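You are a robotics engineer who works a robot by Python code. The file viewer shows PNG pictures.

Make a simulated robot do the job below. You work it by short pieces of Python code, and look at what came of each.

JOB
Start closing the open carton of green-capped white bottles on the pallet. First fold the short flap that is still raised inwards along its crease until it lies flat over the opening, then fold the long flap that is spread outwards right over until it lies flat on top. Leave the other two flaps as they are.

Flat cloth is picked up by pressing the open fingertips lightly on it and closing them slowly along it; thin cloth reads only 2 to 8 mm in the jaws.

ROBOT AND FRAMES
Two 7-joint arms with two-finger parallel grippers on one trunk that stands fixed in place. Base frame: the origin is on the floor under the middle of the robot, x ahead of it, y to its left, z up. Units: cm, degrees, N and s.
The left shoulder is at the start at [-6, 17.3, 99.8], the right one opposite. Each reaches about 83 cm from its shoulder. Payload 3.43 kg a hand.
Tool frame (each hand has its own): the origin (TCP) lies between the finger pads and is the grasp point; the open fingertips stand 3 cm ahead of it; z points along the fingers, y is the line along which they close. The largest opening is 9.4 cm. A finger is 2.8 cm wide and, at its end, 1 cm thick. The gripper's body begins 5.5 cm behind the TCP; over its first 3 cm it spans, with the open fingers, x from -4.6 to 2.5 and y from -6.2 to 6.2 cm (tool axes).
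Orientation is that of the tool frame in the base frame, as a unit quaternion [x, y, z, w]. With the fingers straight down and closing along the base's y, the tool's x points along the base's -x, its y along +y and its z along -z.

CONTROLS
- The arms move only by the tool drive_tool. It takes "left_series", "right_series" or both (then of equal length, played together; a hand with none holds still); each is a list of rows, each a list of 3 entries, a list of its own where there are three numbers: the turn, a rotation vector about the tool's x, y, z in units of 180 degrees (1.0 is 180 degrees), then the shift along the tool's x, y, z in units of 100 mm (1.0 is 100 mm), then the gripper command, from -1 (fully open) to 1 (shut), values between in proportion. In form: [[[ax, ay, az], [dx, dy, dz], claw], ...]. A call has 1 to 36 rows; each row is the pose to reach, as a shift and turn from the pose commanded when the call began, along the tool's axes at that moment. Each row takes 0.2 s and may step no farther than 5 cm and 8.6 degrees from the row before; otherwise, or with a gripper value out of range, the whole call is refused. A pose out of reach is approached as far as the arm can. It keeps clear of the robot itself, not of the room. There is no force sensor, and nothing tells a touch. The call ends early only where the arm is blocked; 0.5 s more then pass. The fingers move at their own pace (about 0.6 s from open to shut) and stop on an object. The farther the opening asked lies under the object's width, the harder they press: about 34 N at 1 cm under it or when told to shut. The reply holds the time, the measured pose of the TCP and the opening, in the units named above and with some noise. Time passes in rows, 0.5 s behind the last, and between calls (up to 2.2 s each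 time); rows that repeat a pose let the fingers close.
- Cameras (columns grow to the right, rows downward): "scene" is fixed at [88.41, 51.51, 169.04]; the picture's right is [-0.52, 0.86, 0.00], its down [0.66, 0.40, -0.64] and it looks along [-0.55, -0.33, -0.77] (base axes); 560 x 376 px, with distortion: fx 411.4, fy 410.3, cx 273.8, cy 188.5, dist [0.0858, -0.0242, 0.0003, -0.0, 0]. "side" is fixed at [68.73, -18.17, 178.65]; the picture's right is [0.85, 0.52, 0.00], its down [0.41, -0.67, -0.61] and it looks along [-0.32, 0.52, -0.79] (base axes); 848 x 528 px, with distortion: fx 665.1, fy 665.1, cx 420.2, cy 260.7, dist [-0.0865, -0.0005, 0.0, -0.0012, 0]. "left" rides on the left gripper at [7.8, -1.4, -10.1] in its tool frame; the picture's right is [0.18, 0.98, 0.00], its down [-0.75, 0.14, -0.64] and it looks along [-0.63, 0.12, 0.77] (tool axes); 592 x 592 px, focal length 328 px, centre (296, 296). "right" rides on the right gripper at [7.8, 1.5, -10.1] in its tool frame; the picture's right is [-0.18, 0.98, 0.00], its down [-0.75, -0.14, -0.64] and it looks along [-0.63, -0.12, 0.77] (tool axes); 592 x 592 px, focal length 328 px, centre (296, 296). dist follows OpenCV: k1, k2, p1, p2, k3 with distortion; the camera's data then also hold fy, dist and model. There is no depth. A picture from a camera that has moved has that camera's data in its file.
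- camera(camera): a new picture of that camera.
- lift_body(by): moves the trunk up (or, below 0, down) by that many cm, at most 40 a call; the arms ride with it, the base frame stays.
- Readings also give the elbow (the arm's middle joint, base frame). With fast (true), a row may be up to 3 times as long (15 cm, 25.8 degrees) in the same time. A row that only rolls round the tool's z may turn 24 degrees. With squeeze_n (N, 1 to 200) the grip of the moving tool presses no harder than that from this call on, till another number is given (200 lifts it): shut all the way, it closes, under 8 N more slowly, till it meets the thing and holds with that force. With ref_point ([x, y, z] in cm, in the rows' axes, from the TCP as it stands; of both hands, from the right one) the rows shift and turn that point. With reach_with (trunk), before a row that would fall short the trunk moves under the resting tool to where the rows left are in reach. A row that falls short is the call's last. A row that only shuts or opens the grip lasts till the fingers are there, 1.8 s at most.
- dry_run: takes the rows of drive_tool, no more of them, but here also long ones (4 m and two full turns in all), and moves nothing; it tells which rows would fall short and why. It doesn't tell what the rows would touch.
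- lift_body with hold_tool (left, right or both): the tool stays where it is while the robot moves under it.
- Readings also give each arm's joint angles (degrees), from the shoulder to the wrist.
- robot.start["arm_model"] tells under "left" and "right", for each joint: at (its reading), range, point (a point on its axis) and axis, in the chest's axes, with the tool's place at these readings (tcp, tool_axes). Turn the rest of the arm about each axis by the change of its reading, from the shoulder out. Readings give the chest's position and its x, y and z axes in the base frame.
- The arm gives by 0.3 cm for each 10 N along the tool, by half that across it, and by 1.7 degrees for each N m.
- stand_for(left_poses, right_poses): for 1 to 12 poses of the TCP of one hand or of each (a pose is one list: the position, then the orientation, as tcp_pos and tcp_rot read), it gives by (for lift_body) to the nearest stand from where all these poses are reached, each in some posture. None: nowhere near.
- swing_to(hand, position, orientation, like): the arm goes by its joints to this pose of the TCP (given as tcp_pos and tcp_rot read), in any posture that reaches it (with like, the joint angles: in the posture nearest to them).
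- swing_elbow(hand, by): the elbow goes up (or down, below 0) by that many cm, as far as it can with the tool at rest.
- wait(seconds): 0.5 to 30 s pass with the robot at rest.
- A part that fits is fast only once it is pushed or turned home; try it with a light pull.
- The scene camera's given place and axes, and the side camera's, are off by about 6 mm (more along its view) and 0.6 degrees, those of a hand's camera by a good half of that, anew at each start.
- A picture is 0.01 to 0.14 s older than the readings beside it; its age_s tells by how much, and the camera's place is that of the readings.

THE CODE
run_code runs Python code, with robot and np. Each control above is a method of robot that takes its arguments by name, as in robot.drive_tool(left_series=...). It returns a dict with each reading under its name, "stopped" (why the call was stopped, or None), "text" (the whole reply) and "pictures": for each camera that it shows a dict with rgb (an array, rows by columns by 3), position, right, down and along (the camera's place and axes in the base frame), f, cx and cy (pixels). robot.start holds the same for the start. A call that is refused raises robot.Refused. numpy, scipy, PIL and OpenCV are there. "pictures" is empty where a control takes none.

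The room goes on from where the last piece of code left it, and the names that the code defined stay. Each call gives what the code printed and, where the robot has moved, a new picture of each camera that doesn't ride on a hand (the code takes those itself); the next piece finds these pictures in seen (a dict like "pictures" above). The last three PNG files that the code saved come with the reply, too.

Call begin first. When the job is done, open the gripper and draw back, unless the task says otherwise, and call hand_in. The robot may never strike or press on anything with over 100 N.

Request:
begin()

```text
The code runs in /workdir/runs/start0.
time_s: 0.0
left_tcp_pos: [23.89, 35.57, 125.2]
left_tcp_rot: [0.0, 1.0, 0.0, 0.0]
left_grip_width: 9.4
left_joint angles: [22.7, -4.6, 19.0, 57.6, -19.6, 115.2, -15.4]
left_elbow: [-0.01, 27.71, 129.88]
right_tcp_pos: [29.66, 0.75, 123.03]
right_tcp_rot: [0.0, 1.0, 0.0, 0.0]
right_grip_width: 9.39
right_joint angles: [-53.5, 24.7, -7.7, 49.5, -18.3, 113.5, 38.5]
right_elbow: [8.65, -14.49, 128.69]
trunk travel left (down, up): [-27.5, 6.0]
chest position: [-8.9, 0.07, 100.2]
chest axes: [[0.9891, -0.0002, -0.1472], [0.0002, 1.0, 0.0], [0.1472, 0.0, 0.9891]]
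at 0 s; pictures: scene, side
```

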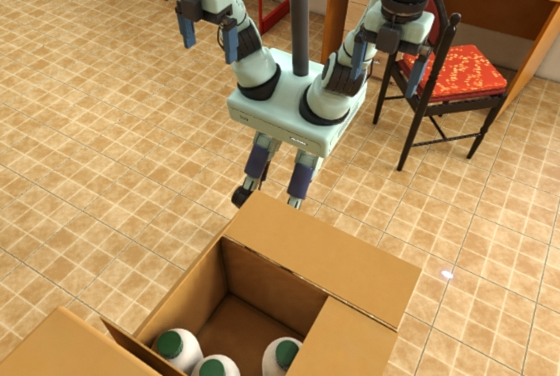

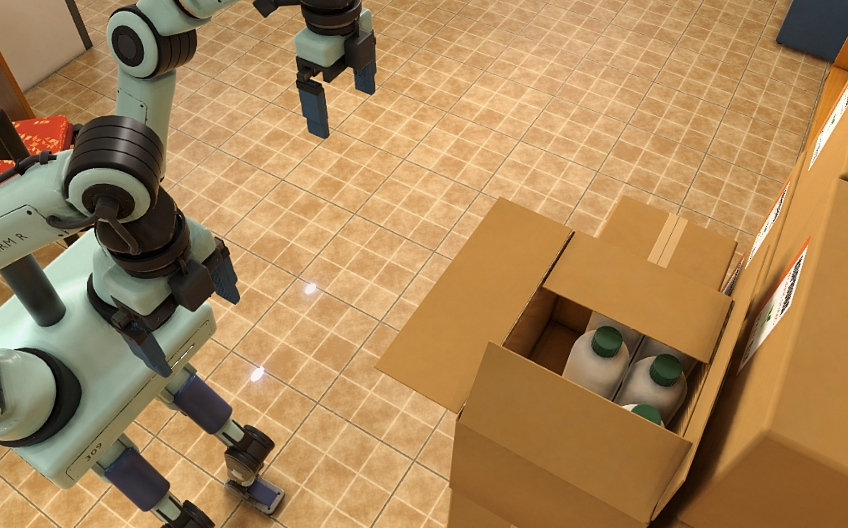

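```python
from PIL import Image
import json
print(robot.start.keys())
for k,v in robot.start.items():
    if k not in('pictures','text'): print(k,v)
P0=dict(robot.start['pictures'])
for c in ['left','right']:
    r=robot.camera(camera=c); P0[c]=r['pictures'][c]
    Image.fromarray(P0[c]['rgb']).save(f'{c}0.png')
for c,p in P0.items(): print(c,{k:v for k,v in p.items() if k!='rgb'})
```

```text
dict_keys(['stopped', 'text', 'time_s', 'left_tcp_pos', 'left_tcp_rot', 'left_grip_width', 'left_joint angles', 'left_elbow', 'right_tcp_pos', 'right_tcp_rot', 'right_grip_width', 'right_joint angles', 'right_elbow', 'trunk travel left (down, up)', 'chest position', 'chest axes', 'pictures', 'arm_model'])
stopped None
time_s 0.0
left_tcp_pos [23.89, 35.57, 125.2]
left_tcp_rot [0.0, 1.0, 0.0, 0.0]
left_grip_width 9.4
left_joint angles [22.7, -4.6, 19.0, 57.6, -19.6, 115.2, -15.4]
left_elbow [-0.01, 27.71, 129.88]
right_tcp_pos [29.66, 0.75, 123.03]
right_tcp_rot [0.0, 1.0, 0.0, 0.0]
right_grip_width 9.39
right_joint angles [-53.5, 24.7, -7.7, 49.5, -18.3, 113.5, 38.5]
right_elbow [8.65, -14.49, 128.69]
trunk travel left (down, up) [-27.5, 6.0]
chest position [-8.9, 0.07, 100.2]
chest axes [[0.9891, -0.0002, -0.1472], [0.0002, 1.0, 0.0], [0.1472, 0.0, 0.9891]]
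arm_model {'left': {'at': [22.74, -4.65, 18.95, 57.63, -19.63, 115.16, -15.44], 'range': [[-129.0, 129.0], [-84.0, 118.0], [-147.0, 147.0], [2.0, 147.0], [-164.0, 164.0], [-115.0, 115.0], [-172.0, 172.0]], 'point': [[3.0, 11.92, -14.85], [3.0, 17.34, 0.0], [2.28, 20.37, 9.16], [4.12, 27.72, 30.71], [9.63, 30.79, 38.68], [25.83, 35.66, 49.79], [26.86, 35.66, 42.87]], 'axis': [[0.0, 0.3429, 0.9394], [-0.3866, 0.8663, -0.3162], [0.0747, -0.3123, -0.947], [-0.0671, 0.946, -0.3173], [-0.8003, -0.2409, -0.549], [-0.2633, 0.9639, -0.0391], [-0.1473, -0.0001, 0.9891]], 'slides': [False, False, False, False, False, False, False], 'tcp': [28.84, 35.67, 29.52], 'tool_axes': [[-0.9891, 0.0001, -0.1473], [0.0, 1.0, 0.0001], [0.1473, 0.0001, -0.9891]]}, 'right': {'at': [-53.48, 24.7, -7.72, 49.53, -18.29, 113.54, 38.49], 'range': [[-129.0, 129.0], [-84.0, 118.0], [-147.0, 147.0], [2.0, 147.0], [-164.0, 164.0], [-115.0, 115.0], [-172.0, 172.0]], 'point': [[3.0, -11.92, -14.85], [3.0, -17.34, 0.0], [5.4, -17.31, 9.37], [13.3, -14.57, 30.63], [18.69, -10.85, 38.4], [31.87, 0.7, 48.53], [32.9, 0.7, 41.61]], 'axis': [[0.0, 0.3429, -0.9394], [-0.8036, 0.5591, 0.2041], [0.2487, 0.0039, 0.9686], [-0.7237, 0.6653, 0.1831], [0.6511, 0.5704, 0.5007], [-0.6155, 0.7828, -0.0916], [0.1472, 0.0, -0.9891]], 'slides': [False, False, False, False, False, False, False], 'tcp': [34.88, 0.7, 28.26], 'tool_axes': [[-0.9891, 0.0001, -0.1472], [0.0001, 1.0, 0.0001], [0.1472, 0.0, -0.9891]]}}
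scene {'position': array([ 88.41,  51.51, 169.04]), 'right': array([-0.5184,  0.8552,  0.    ]), 'down': array([ 0.6581,  0.3989, -0.6385]), 'along': array([-0.5461, -0.331 , -0.7696]), 'f': 411.4, 'cx': 273.8, 'cy': 188.5, 'fy': 410.3, 'dist': array([ 0.0858, -0.0242,  0.0003, -0.    ,  0.    ]), 'model': 'radial', 'age_s': 0.045}
right {'position': array([ 21.97,   2.24, 133.17]), 'right': array([ 1.845e-01,  9.828e-01, -1.000e-04]), 'down': array([ 0.7541, -0.1416,  0.6413]), 'along': array([ 0.6303, -0.1184, -0.7673]), 'f': 327.8, 'cx': 296.0, 'cy': 296.0, 'age_s': 0.05}
left {'position': array([ 16.1 ,  34.25, 135.13]), 'right': array([-1.84e-01,  9.83e-01, -3.00e-04]), 'down': array([0.7548, 0.1415, 0.6406]), 'along': array([ 0.6298,  0.1176, -0.7679]), 'f': 327.8, 'cx': 296.0, 'cy': 296.0, 'age_s': 0.024}
side {'position': array([ 68.73, -18.17, 178.65]), 'right': array([0.8527, 0.5224, 0.    ]), 'down': array([ 0.4123, -0.6731, -0.6139]), 'along': array([-0.3207,  0.5235, -0.7894]), 'f': 665.1, 'cx': 420.2, 'cy': 260.7, 'fy': 665.1, 'dist': array([-0.0865, -0.0005,  0.    , -0.0012,  0.    ]), 'model': 'radial', 'age_s': 0.044}
at 0 s; pictures: left0.png, right0.png
```

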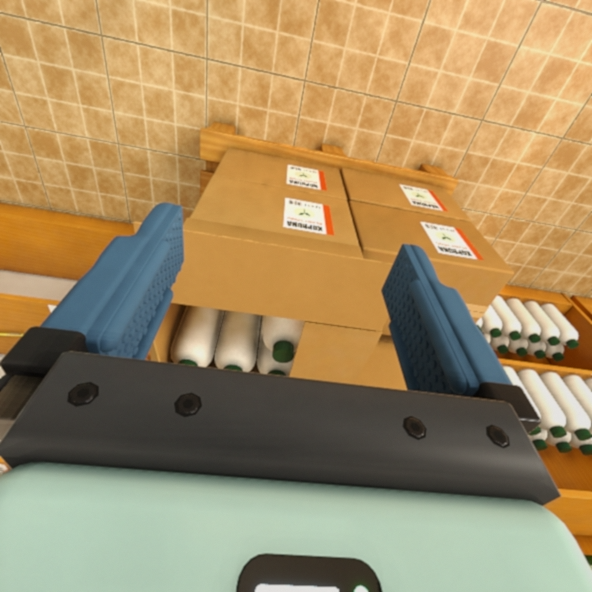

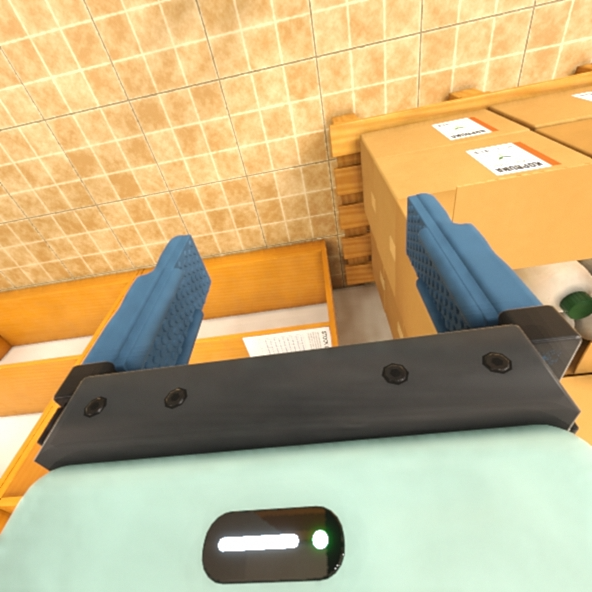

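```python
import cv2
from PIL import ImageDraw
def zoom(p,box,s,name,grid=True,marks=None):
    im=Image.fromarray(p['rgb']).crop(box).resize((int((box[2]-box[0])*s),int((box[3]-box[1])*s)),Image.BICUBIC)
    d=ImageDraw.Draw(im)
    if grid:
        st=20 if s>=3 else 50
        for x in range((box[0]//st+1)*st,box[2],st):
            d.line([((x+.5-box[0])*s,0),((x+.5-box[0])*s,8)],fill=(0,0,255)); d.text(((x-box[0])*s-6,9),str(x),fill=(0,0,255))
        for y in range((box[1]//st+1)*st,box[3],st):
            d.line([(0,(y+.5-box[1])*s),(8,(y+.5-box[1])*s)],fill=(0,0,255)); d.text((10,(y-box[1])*s-4),str(y),fill=(0,0,255))
    if marks is not None:
        for m in marks:
            u,v=(m[0]+.5-box[0])*s,(m[1]+.5-box[1])*s
            d.ellipse([u-3,v-3,u+3,v+3],outline=(255,0,255))
    im.save(name)
zoom(P0['side'],(360,170,780,528),3,'a.png')
zoom(P0['scene'],(60,170,440,376),3.4,'b.png')
```

```text
at 0 s; pictures: a.png, b.png
```

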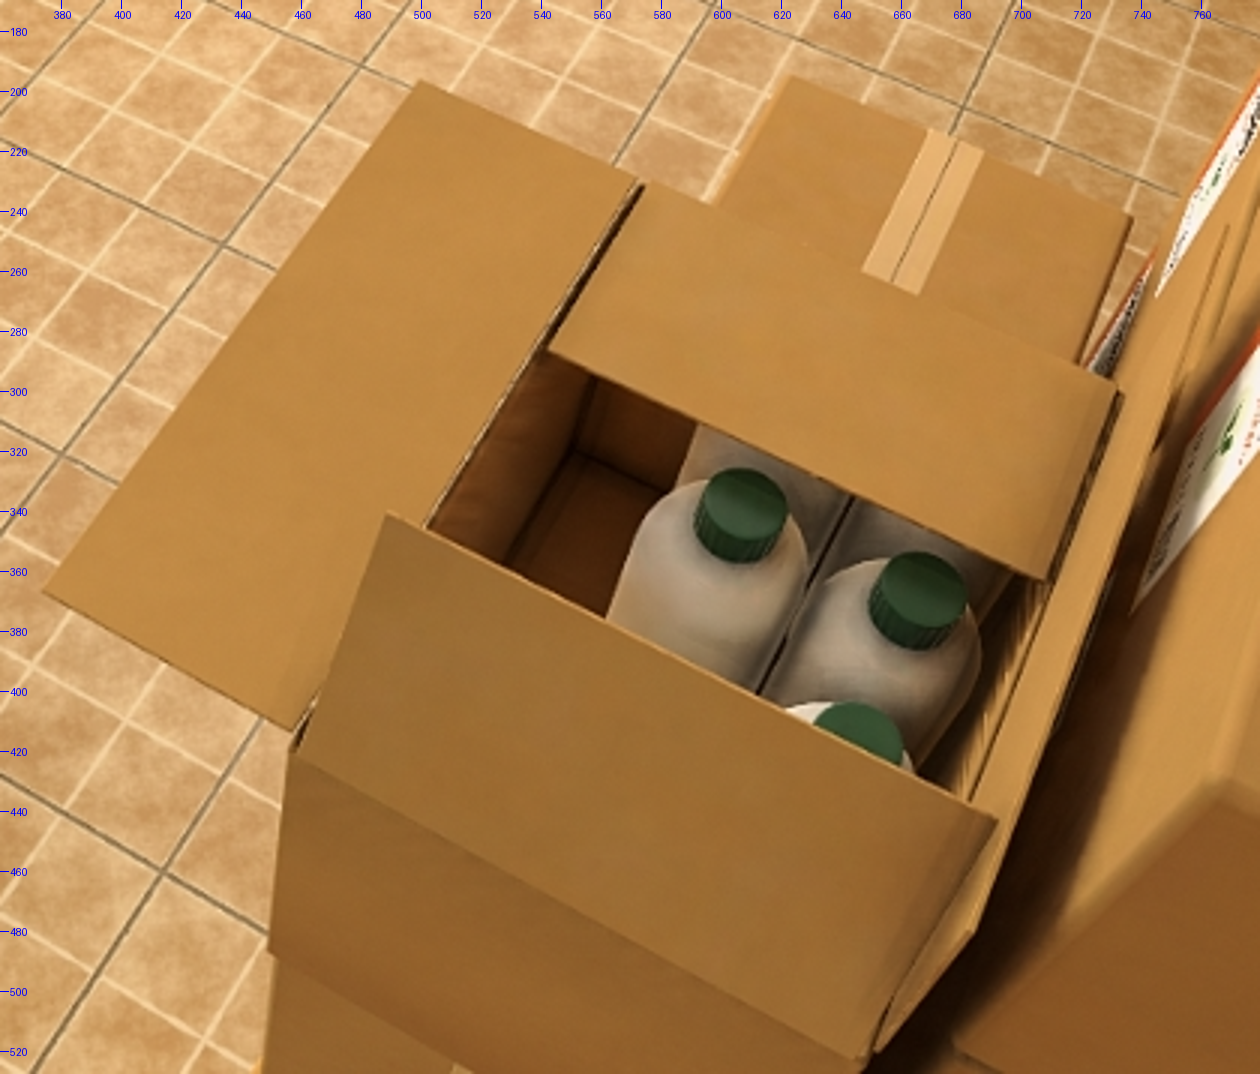

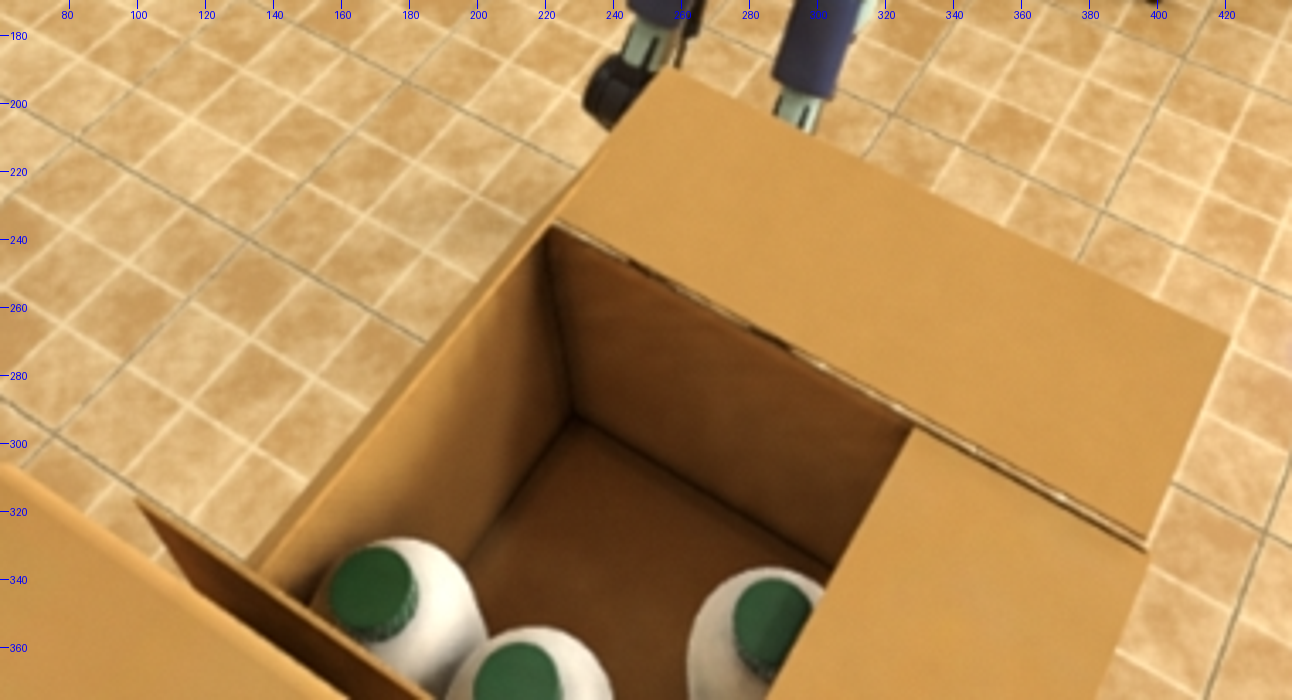

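```python
def Rm(p): return np.array([p['right'],p['down'],p['along']],float)
def KD(p):
    K=np.array([[p['f'],0,p['cx']],[0,p.get('fy',p['f']),p['cy']],[0,0,1.]]); D=np.array(p.get('dist',np.zeros(5)),float); return K,D
def ray(p,uv):
    K,D=KD(p); n=cv2.undistortPoints(np.array([[uv]],float),K,D)[0,0]
    d=Rm(p).T@np.array([n[0],n[1],1.]); return np.array(p['position'],float),d/np.linalg.norm(d)
def proj(p,X):
    K,D=KD(p); X=np.atleast_2d(np.array(X,float)); c=(X-p['position'])@Rm(p).T
    return cv2.projectPoints(c,np.zeros(3),np.zeros(3),K,D)[0][:,0]
def tri(*obs):
    A=np.zeros((3,3));b=np.zeros(3);rs=[ray(p,uv) for p,uv in obs]
    for o,d in rs:
        M=np.eye(3)-np.outer(d,d);A+=M;b+=M@o
    X=np.linalg.solve(A,b)
    return X.round(2),[round(float(np.linalg.norm(np.cross(X-o,d))),2) for o,d in rs]
def onpl(p,uv,ax,val):
    o,d=ray(p,uv);return (o+d*(val-o[ax])/d[ax]).round(2)
S,C=P0['side'],P0['scene']
s=lambda x,y:(360+x/3-.5,170+y/3-.5)
c=lambda x,y:(60+x/3.4-.5,170+y/3.4-.5)
for n,a,b in [('L out R',s(44,592),c(668,66)),('L out L',s(419,79),c(1231,339)),('L hinge L',s(639,178),c(1146,545)),('L hinge R',s(291,731),c(556,218)),('flat free near',s(548,349),c(913,427)),('flat hinge near',s(645,185),c(1148,553)),('cap',s(742,503),c(773,620)),('box corner R',s(291,750),c(551,228))]:
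    print(n,tri((S,a),(C,b)))
```

```text
L out R (array([39.55, 16.97, 96.72]), [0.21, 0.21])
L out L (array([39.35, 55.53, 96.17]), [0.04, 0.04])
L hinge L (array([53.02, 55.62, 95.71]), [0.03, 0.03])
L hinge R (array([52.71, 17.23, 95.75]), [0.09, 0.09])
flat free near (array([53.62, 42.4 , 95.82]), [0.02, 0.02])
flat hinge near (array([53.29, 55.84, 95.24]), [0.11, 0.11])
cap (array([65.74, 40.6 , 93.32]), [0.13, 0.13])
box corner R (array([52.96, 16.89, 94.66]), [0.1, 0.1])
at 0 s; pictures: none, as the robot has not moved
```

```python
for n,a in [('flat free far',s(1047,582)),('flat hinge far',s(1118,388)),('raised hinge far',s(868,1058)),('raised hinge near',s(295,750))]:
    print(n,onpl(S,a,2,95.5))
print('tip near',onpl(S,s(387,514),0,53.5))
print('tip far',onpl(S,s(997,820),0,80),onpl(S,s(997,820),0,79))
print(tri((S,s(387,514)),(C,c(597,150))))
print('far flap tip R',tri((S,s(975,930)),(C,c(135,499))))
print('stack corner',tri((S,s(1215,780)),(C,c(5,465))))
zoom(P0['side'],(640,0,848,528),2.4,'a.png')
zoom(P0['left'],(120,100,520,420),3,'b.png')
zoom(P0['right'],(320,60,592,420),3,'c.png')
```

```text
flat free far [80.16 42.68 95.5 ]
flat hinge far [80.05 55.84 95.5 ]
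raised hinge far [80.5  16.82 95.5 ]
raised hinge near [53.36 16.6  95.5 ]
tip near [ 53.5   23.09 106.82]
tip far [ 80.    22.98 107.16] [ 79.    19.33 113.5 ]
(array([ 53.84,  22.34, 108.06]), [0.08, 0.08])
far flap tip R (array([ 80.32,  16.93, 109.94]), [0.12, 0.12])
stack corner (array([ 83.35,  19.21, 121.94]), [0.07, 0.07])
at 0 s; pictures: a.png, b.png, c.png
```

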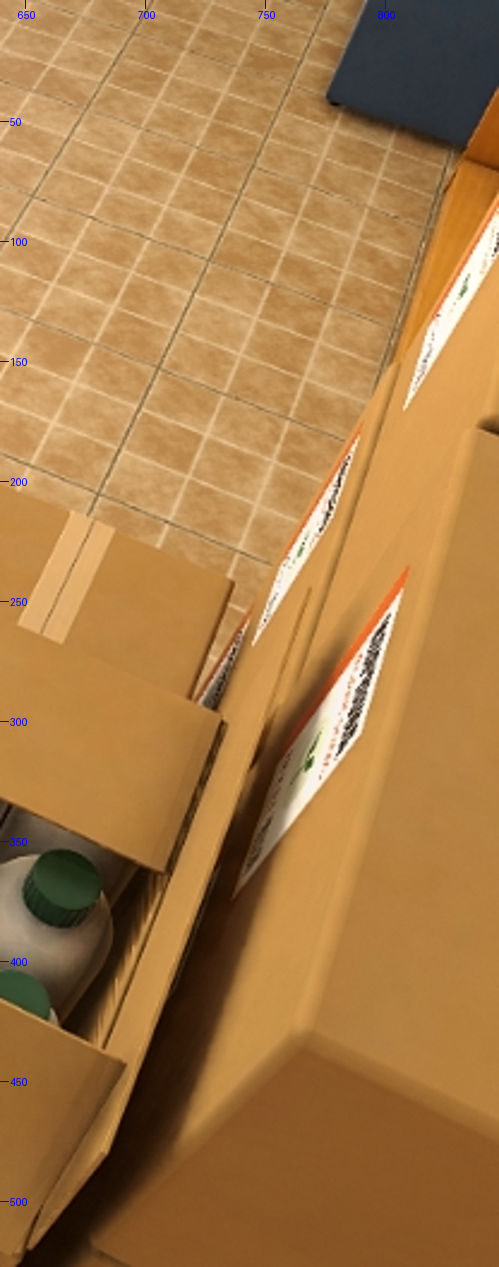

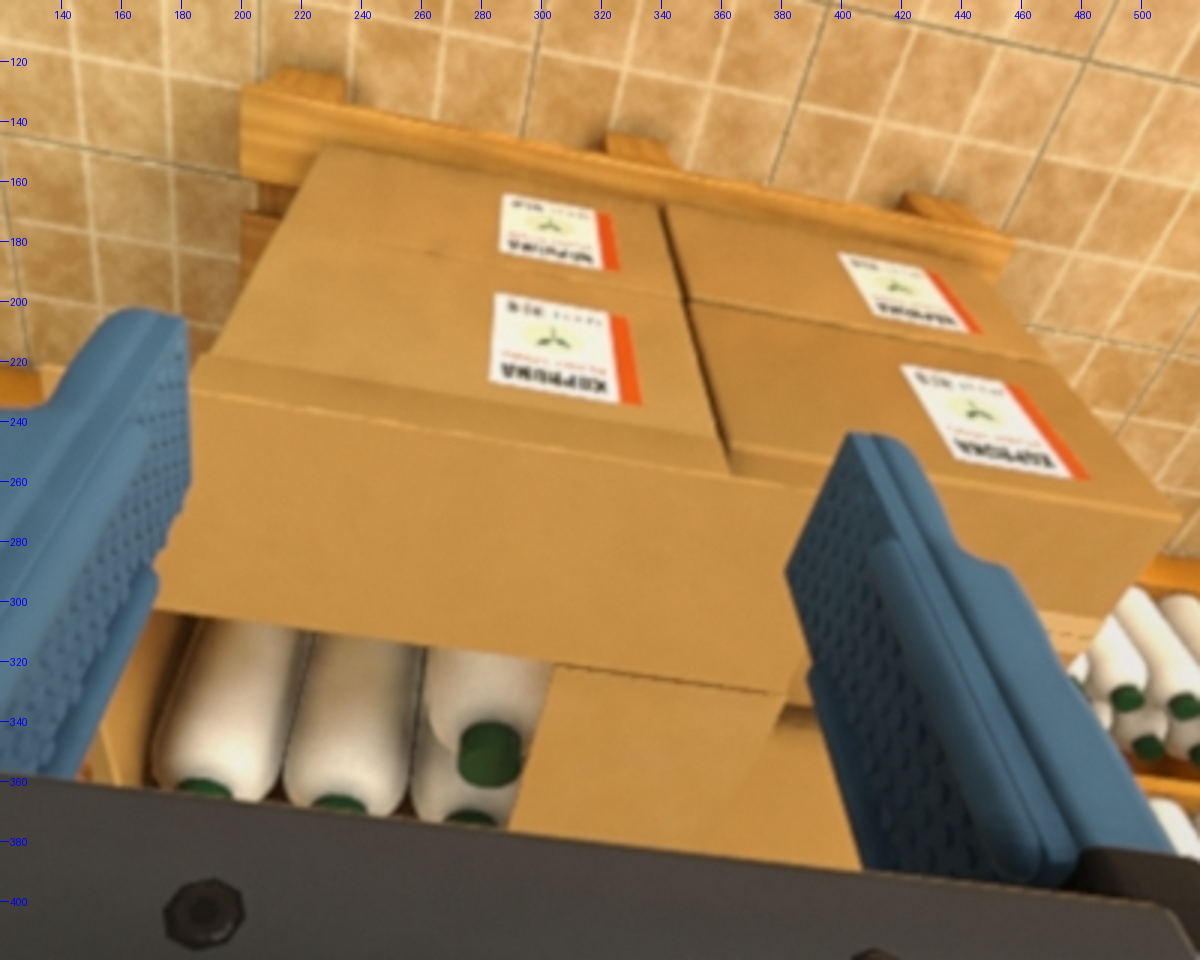

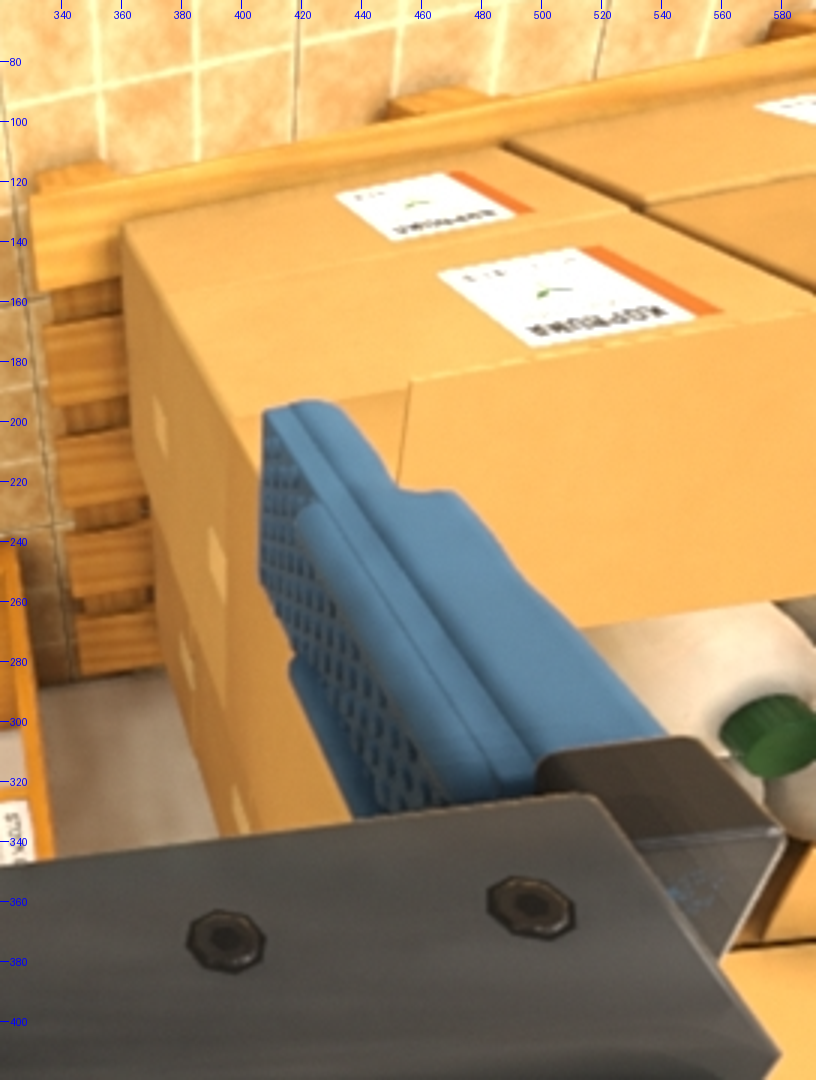

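```python
from scipy.spatial.transform import Rotation as R, Slerp
cmd={h:(np.array(robot.start[h+'_tcp_pos'],float),R.from_quat(robot.start[h+'_tcp_rot'])) for h in('left','right')}
grip={'left':-1,'right':-1}
def ori(pitch,yaw=0,roll=0):
    # pitch: degrees below horizontal of fingers; yaw about base z; roll about tool z
    return R.from_euler('z',yaw,degrees=True)*R.from_euler('y',-(90-pitch),degrees=True)*R.from_quat([0,1,0,0])*R.from_euler('z',roll,degrees=True)
def tip2tcp(tip,rot,d=3.0): return np.array(tip,float)-rot.apply([0,0,d])
def interp(h,way,step=2.5,astep=5):
    p0,r0=cmd[h];out=[]
    for p,r in way:
        p=np.array(p,float)
        n=max(1,int(np.ceil(max(np.linalg.norm(p-p0)/step,np.degrees((r0.inv()*r).magnitude())/astep)-1e-6)))
        sl=Slerp([0,1],R.concatenate([r0,r]))
        for i in range(1,n+1): out.append((p0+(p-p0)*i/n,sl(i/n)))
        p0,r0=p,r
    return out
def rows(h,poses,g):
    p0,r0=cmd[h]
    return [[((r0.inv()*r).as_rotvec()/np.pi).tolist(),(r0.inv().apply(p-p0)/10).tolist(),float(g)] for p,r in poses]
def show(r,h):
    p=np.array(r[h+'_tcp_pos']);q=R.from_quat(r[h+'_tcp_rot'])
    print('t',r['time_s'],'stopped',r['stopped'],'tcp',p,'tip',(p+q.apply([0,0,3])).round(2),'err',(p-cmd[h][0]).round(2),'aerr',round(np.degrees((cmd[h][1].inv()*q).magnitude()),2),'w',r[h+'_grip_width'],'J',r[h+'_joint angles'],'elb',r[h+'_elbow'],'chest',r['chest position'])
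def go(h,way,g=None,step=2.5,astep=5,**kw):
    global last
    if g is not None: grip[h]=g
    poses=interp(h,way,step,astep)
    for i in range(0,len(poses),36):
        ch=poses[i:i+36]
        last=r=robot.drive_tool(**{h+'_series':rows(h,ch,grip[h])},**kw)
        cmd[h]=ch[-1]; show(r,h)
        if r['stopped'] or np.linalg.norm(np.array(r[h+'_tcp_pos'])-cmd[h][0])>1.5:
            print(r['text']); cmd[h]=(np.array(r[h+'_tcp_pos']),R.from_quat(r[h+'_tcp_rot'])); return False
    return True
def dry(h,way):
    r=robot.dry_run(**{h+'_series':rows(h,[(np.array(p,float),q) for p,q in way],grip[h])}); print(r['text']); return r
print(ori(55).as_matrix().round(2))
o=ori(55)
HS=np.array([16.8,95.2])
def sarc(a,r=10.5,x=62,off=1.0):
    a=np.radians(a); u=np.array([np.cos(a),np.sin(a)]); n=np.array([-np.sin(a),np.cos(a)])
    q=HS+r*u+off*n; return np.array([x,q[0],q[1]])
way=[(tip2tcp([45,22,120],o),o),(tip2tcp([62,16,114],o),o)]+[(tip2tcp(sarc(a),o),o) for a in(85,64,45,30,15,0,-12)]
dry('left',way)
```

```text
[[-0.82  0.    0.57]
 [ 0.    1.    0.  ]
 [-0.57  0.   -0.82]]
left hand would fall short: row 2 (row 2: the arm is stretched; short by 2.5 cm and 0.0 degrees; another posture of the arm reaches the last pose; with reach_with the robot looks for a place from which the rows are in reach)
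at 0 s; pictures: scene, side
```

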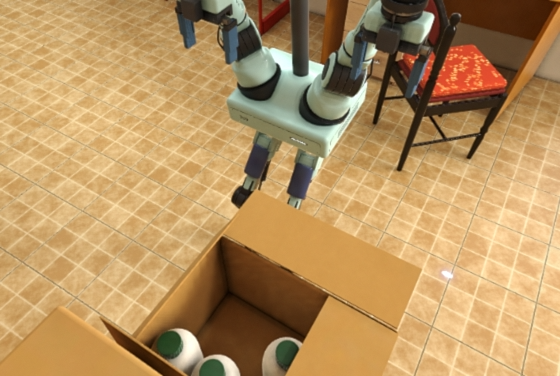

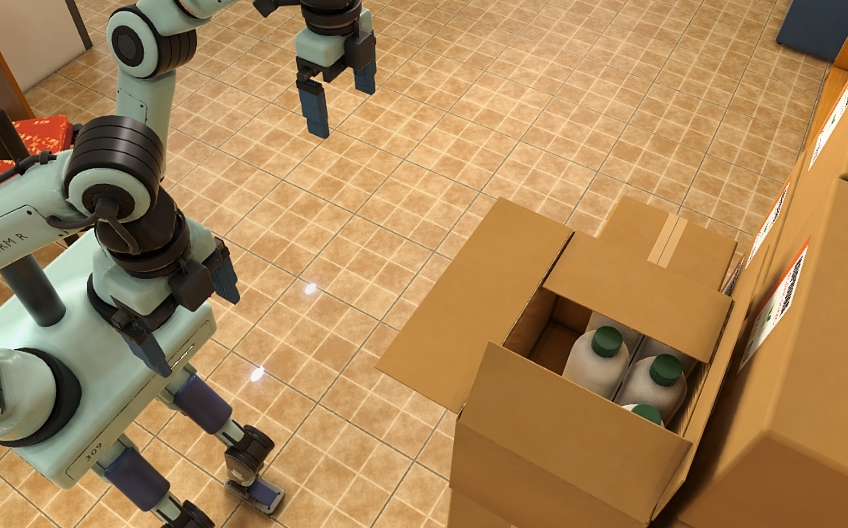

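```python
o=ori(52)
way=[(tip2tcp([45,22,118],o),o),(tip2tcp([52,15,113],o),o),(tip2tcp([61,15,107],o),o)]+[(tip2tcp(sarc(a,x=61),o),o) for a in(85,64,45,30,15,0,-12)]
dry('left',way)
HL=np.array([53.0,95.7])
def larc(a,r=10.5,y=36,off=1.2):
    a=np.radians(a); u=np.array([np.cos(a),np.sin(a)]); n=np.array([-np.sin(a),np.cos(a)])
    q=HL+r*u+off*n; return np.array([q[0],y,q[1]])
way2=[(tip2tcp([34,36,110],ori(40)),ori(40)),(tip2tcp([35,36,93],ori(25)),ori(25))]+[(tip2tcp(larc(a),ori(p)),ori(p)) for a,p in((185,25),(150,25),(120,25),(90,30),(60,35),(30,42),(0,50))]
dry('left',way2)
pl=lambda w:[list(map(float,p))+list(map(float,q.as_quat())) for p,q in w]
print(robot.stand_for(left_poses=pl(way))['text'])
print(robot.stand_for(left_poses=pl(way2))['text'])
```

```text
every row is in reach
every row is in reach
by: 0.0
by: None
at 0 s; pictures: scene, side
```

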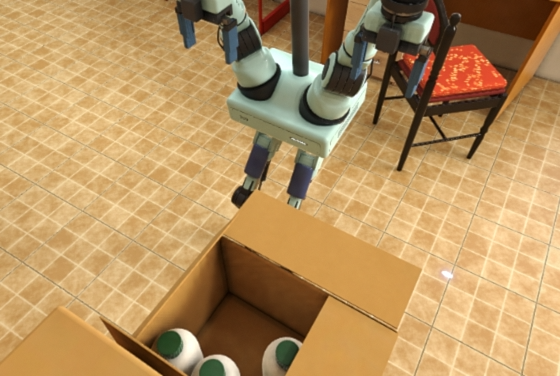

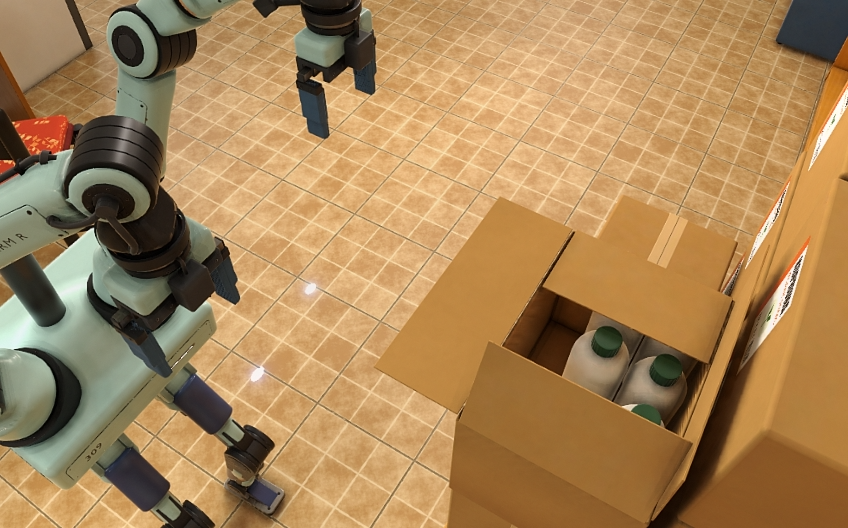

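```python
go('right',[([29,-16,121],cmd['right'][1])])
o=ori(52)
go('left',[(tip2tcp([45,22,118],o),o),(tip2tcp([52,15,113],o),o)],g=1)
P1={'left':robot.camera(camera='left')['pictures']['left']}
Image.fromarray(P1['left']['rgb']).save('a.png')
```

```text
t 1.9 stopped None tcp [ 29.01 -15.93 120.76] tip [ 29.01 -15.92 117.76] err [ 0.01  0.07 -0.24] aerr 0.11 w 9.39 J [-42.7, 3.5, -12.5, 71.9, -21.6, 106.1, 22.8] elb [3.06, -25.39, 129.98] chest [-8.9, 0.06, 100.2]
t 5.4 stopped None tcp [ 50.3   15.03 115.53] tip [ 52.14  15.02 113.16] err [0.15 0.03 0.17] aerr 0.25 w 0.0 J [1.8, 16.8, 31.9, 72.9, -48.2, 60.5, 29.7] elb [10.42, 26.09, 126.18] chest [-8.88, 0.06, 100.2]
at 5 s; pictures: scene, side, a.png
```

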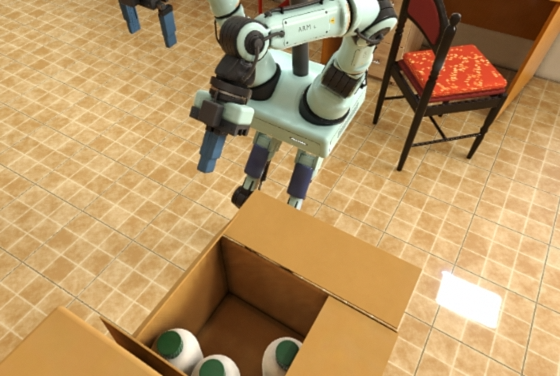

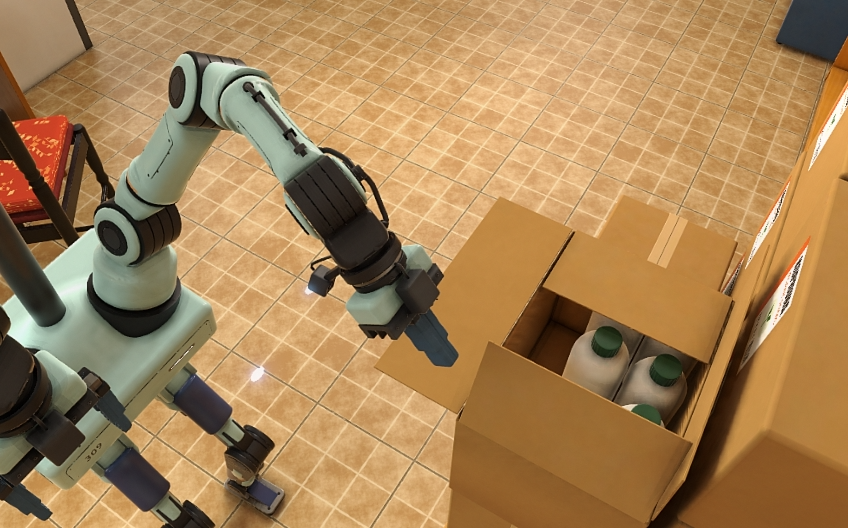

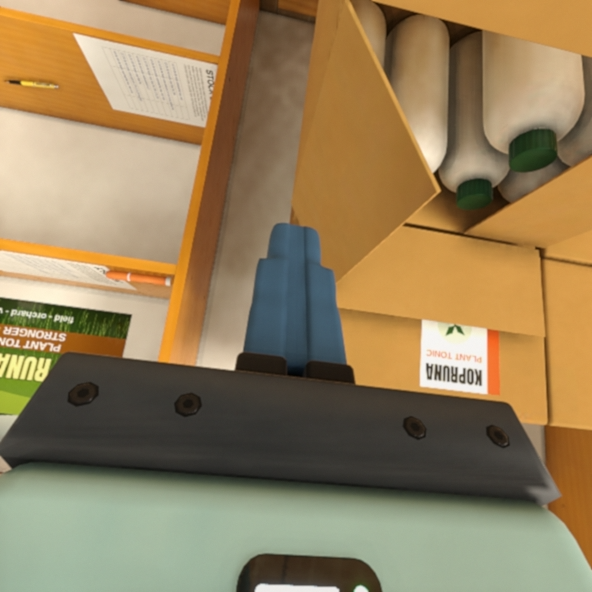

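```python
L=P1['left']
print('tip near',tri((S,s(387,514)),(L,(440,191))), 'tip far',tri((S,s(997,820)),(L,(337,280))))
tipnow=np.array(last['left_tcp_pos'])+R.from_quat(last['left_tcp_rot']).apply([0,0,3])
print(proj(seen['side'],tipnow),proj(seen['scene'],tipnow),proj(L,tipnow))
print(tri((S,(451,362)),(C,(205,170))))
go('left',[(tip2tcp([61,15,107],o),o),(tip2tcp(sarc(80,x=61),o),o)],step=2)
P1['left2']=robot.camera(camera='left')['pictures']['left']
Image.fromarray(P1['left2']['rgb']).save('a.png')
```

```text
tip near (array([ 53.63,  22.84, 107.7 ]), [0.23, 0.23]) tip far (array([ 80.19,  23.93, 105.94]), [0.22, 0.22])
[[448.66284105 359.02697136]] [[205.50895305 173.42645412]] [[294.77799274 248.03890418]]
(array([ 52.3 ,  14.76, 113.69]), [0.39, 0.39])
t 7.5 stopped None tcp [ 59.1   17.51 108.04] tip [ 60.94  17.49 105.67] err [-0.05 -0.13 -0.04] aerr 0.37 w 0.0 J [3.6, 33.9, 31.3, 56.7, -52.7, 57.0, 23.4] elb [17.89, 25.53, 120.02] chest [-8.91, 0.08, 100.16]
at 7 s; pictures: scene, side, a.png
```

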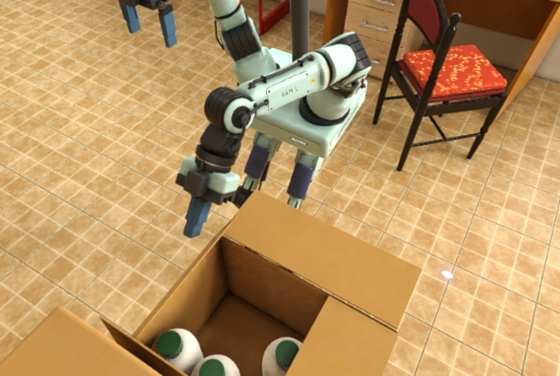

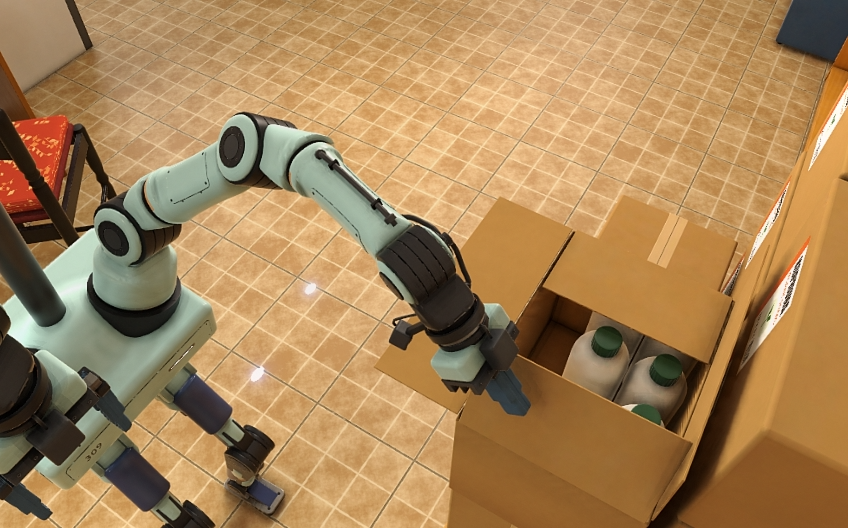

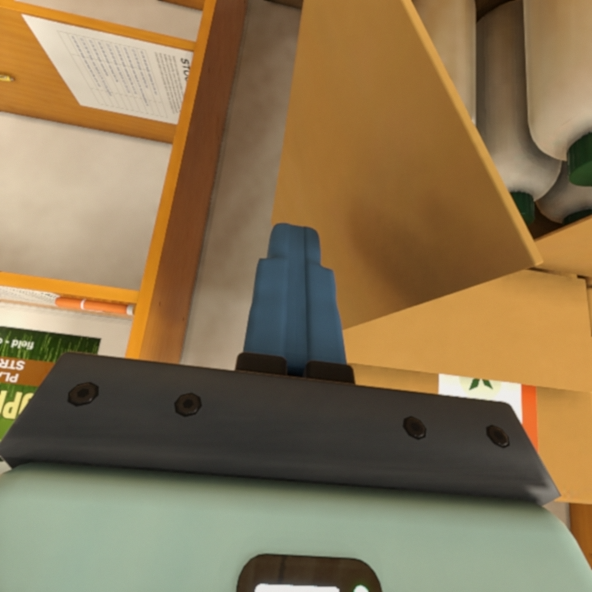

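```python
go('left',[(tip2tcp(sarc(a,x=61),o),o) for a in (73,66,59,52,45,38,31,24,17,10,5)],step=1.5)
P1['left3']=robot.camera(camera='left')['pictures']['left']
Image.fromarray(P1['left3']['rgb']).save('a.png')
```

```text
t 10.1 stopped None tcp [59.36 27.2  99.33] tip [61.2  27.19 96.96] err [ 0.21  0.03 -0.15] aerr 0.18 w 0.0 J [18.8, 33.9, 30.4, 66.1, -47.5, 42.0, 15.5] elb [17.04, 30.47, 118.56] chest [-8.91, 0.07, 100.16]
at 10 s; pictures: scene, side, a.png
```

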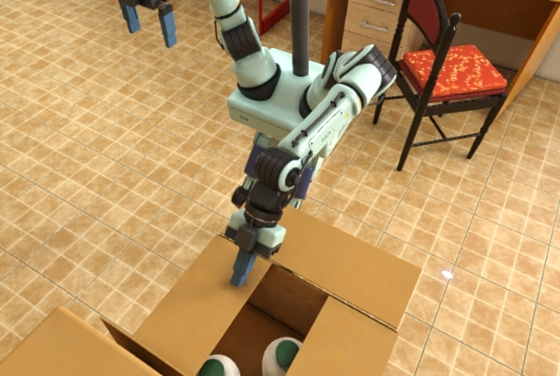

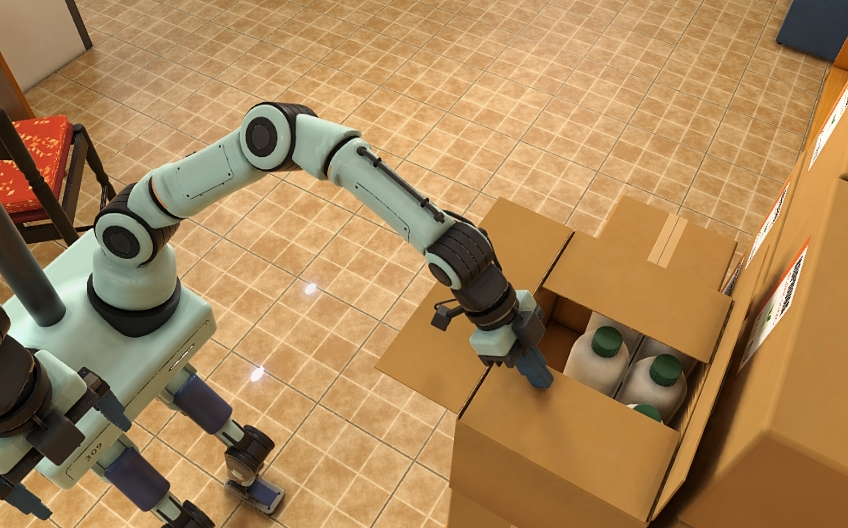

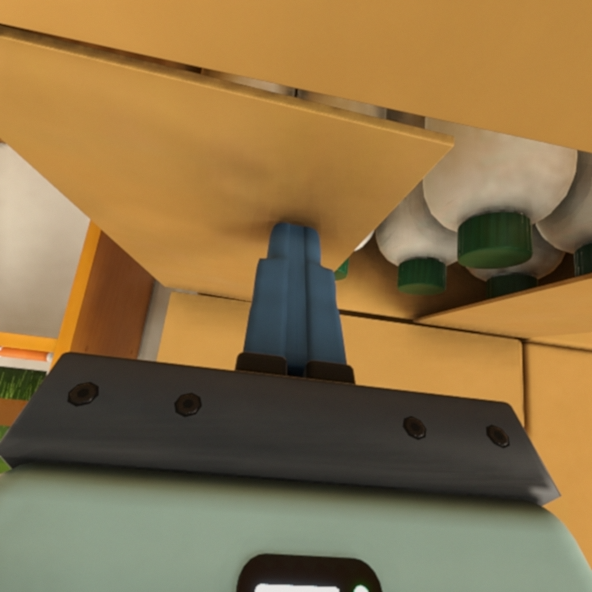

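```python
print('corner',tri((seen['scene'],(273,264)),(P1['left3'],(454,142))))
go('left',[(tip2tcp(sarc(a,x=61),o),o) for a in (1,-3,-3,-3)],step=1.0)
Pa=robot.camera(camera='left')['pictures']['left']
go('left',[(tip2tcp(sarc(a,x=61),o),o) for a in (5,15,25,35)],step=1.5)
Pb=robot.camera(camera='left')['pictures']['left']
Image.fromarray(np.hstack([Pa['rgb'],Pb['rgb']])).save('a.png')
```

```text
corner (array([53.67, 30.18, 96.37]), [0.08, 0.08])
t 11.3 stopped None tcp [58.91 27.39 98.76] tip [60.78 27.38 96.41] err [-0.24  0.05  0.75] aerr 0.56 w 0.0 J [19.5, 33.5, 29.9, 68.0, -47.7, 39.9, 16.2] elb [16.75, 30.79, 118.68] chest [-9.17, -0.09, 100.13]
t 13.2 stopped None tcp [ 59.09  25.14 104.3 ] tip [ 60.94  25.14 101.94] err [-0.06  0.31 -0.11] aerr 0.13 w 0.0 J [15.3, 32.8, 33.0, 61.3, -48.3, 49.7, 16.1] elb [17.05, 29.4, 119.34] chest [-8.98, -0.04, 100.27]
at 13 s; pictures: scene, side, a.png
```

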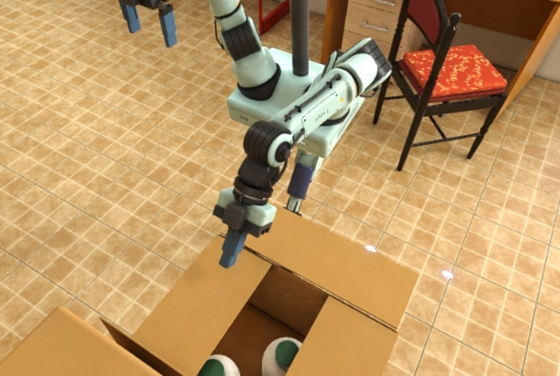

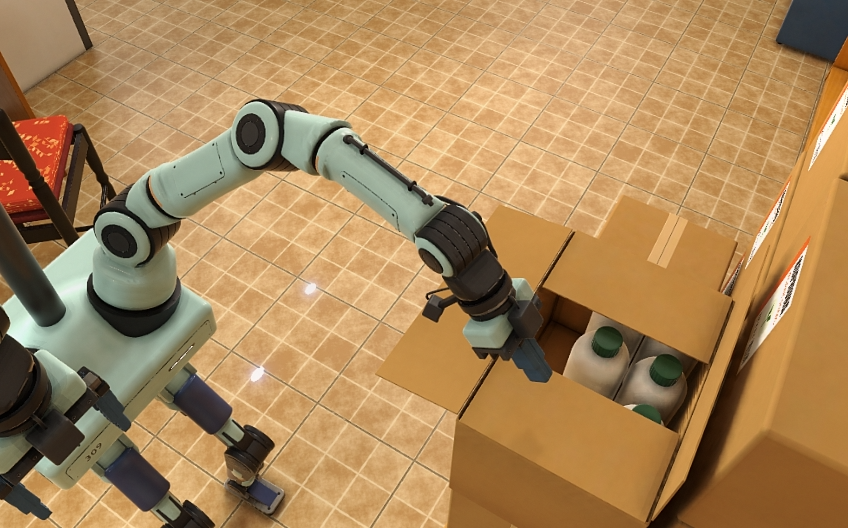

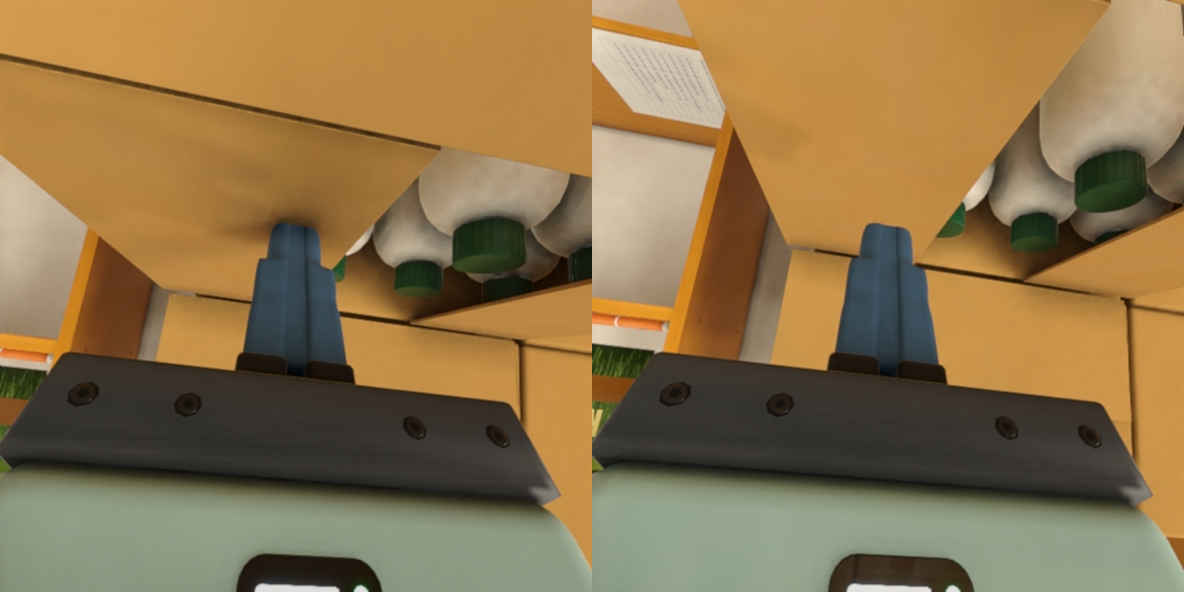

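```python
go('left',[(tip2tcp([52,26,110],o),o),(tip2tcp([36,32,112],ori(45)),ori(45))],step=2.5)
P2={k:robot.camera(camera=k)['pictures'][k] for k in('left','side','scene')}
zoom(P2['side'],(360,170,780,528),3,'a.png')
zoom(P2['scene'],(60,170,440,376),3.4,'b.png')
Image.fromarray(P2['left']['rgb']).save('c.png')
```

```text
t 16.1 stopped None tcp [ 34.09  32.1  114.  ] tip [ 36.21  32.1  111.88] err [ 0.21  0.1  -0.12] aerr 0.08 w 0.0 J [28.2, -22.3, 13.3, 110.4, 7.4, 35.5, -27.3] elb [-8.94, 23.41, 131.23] chest [-9.07, -0.06, 100.2]
at 16 s; pictures: scene, side, a.png, b.png, c.png
```

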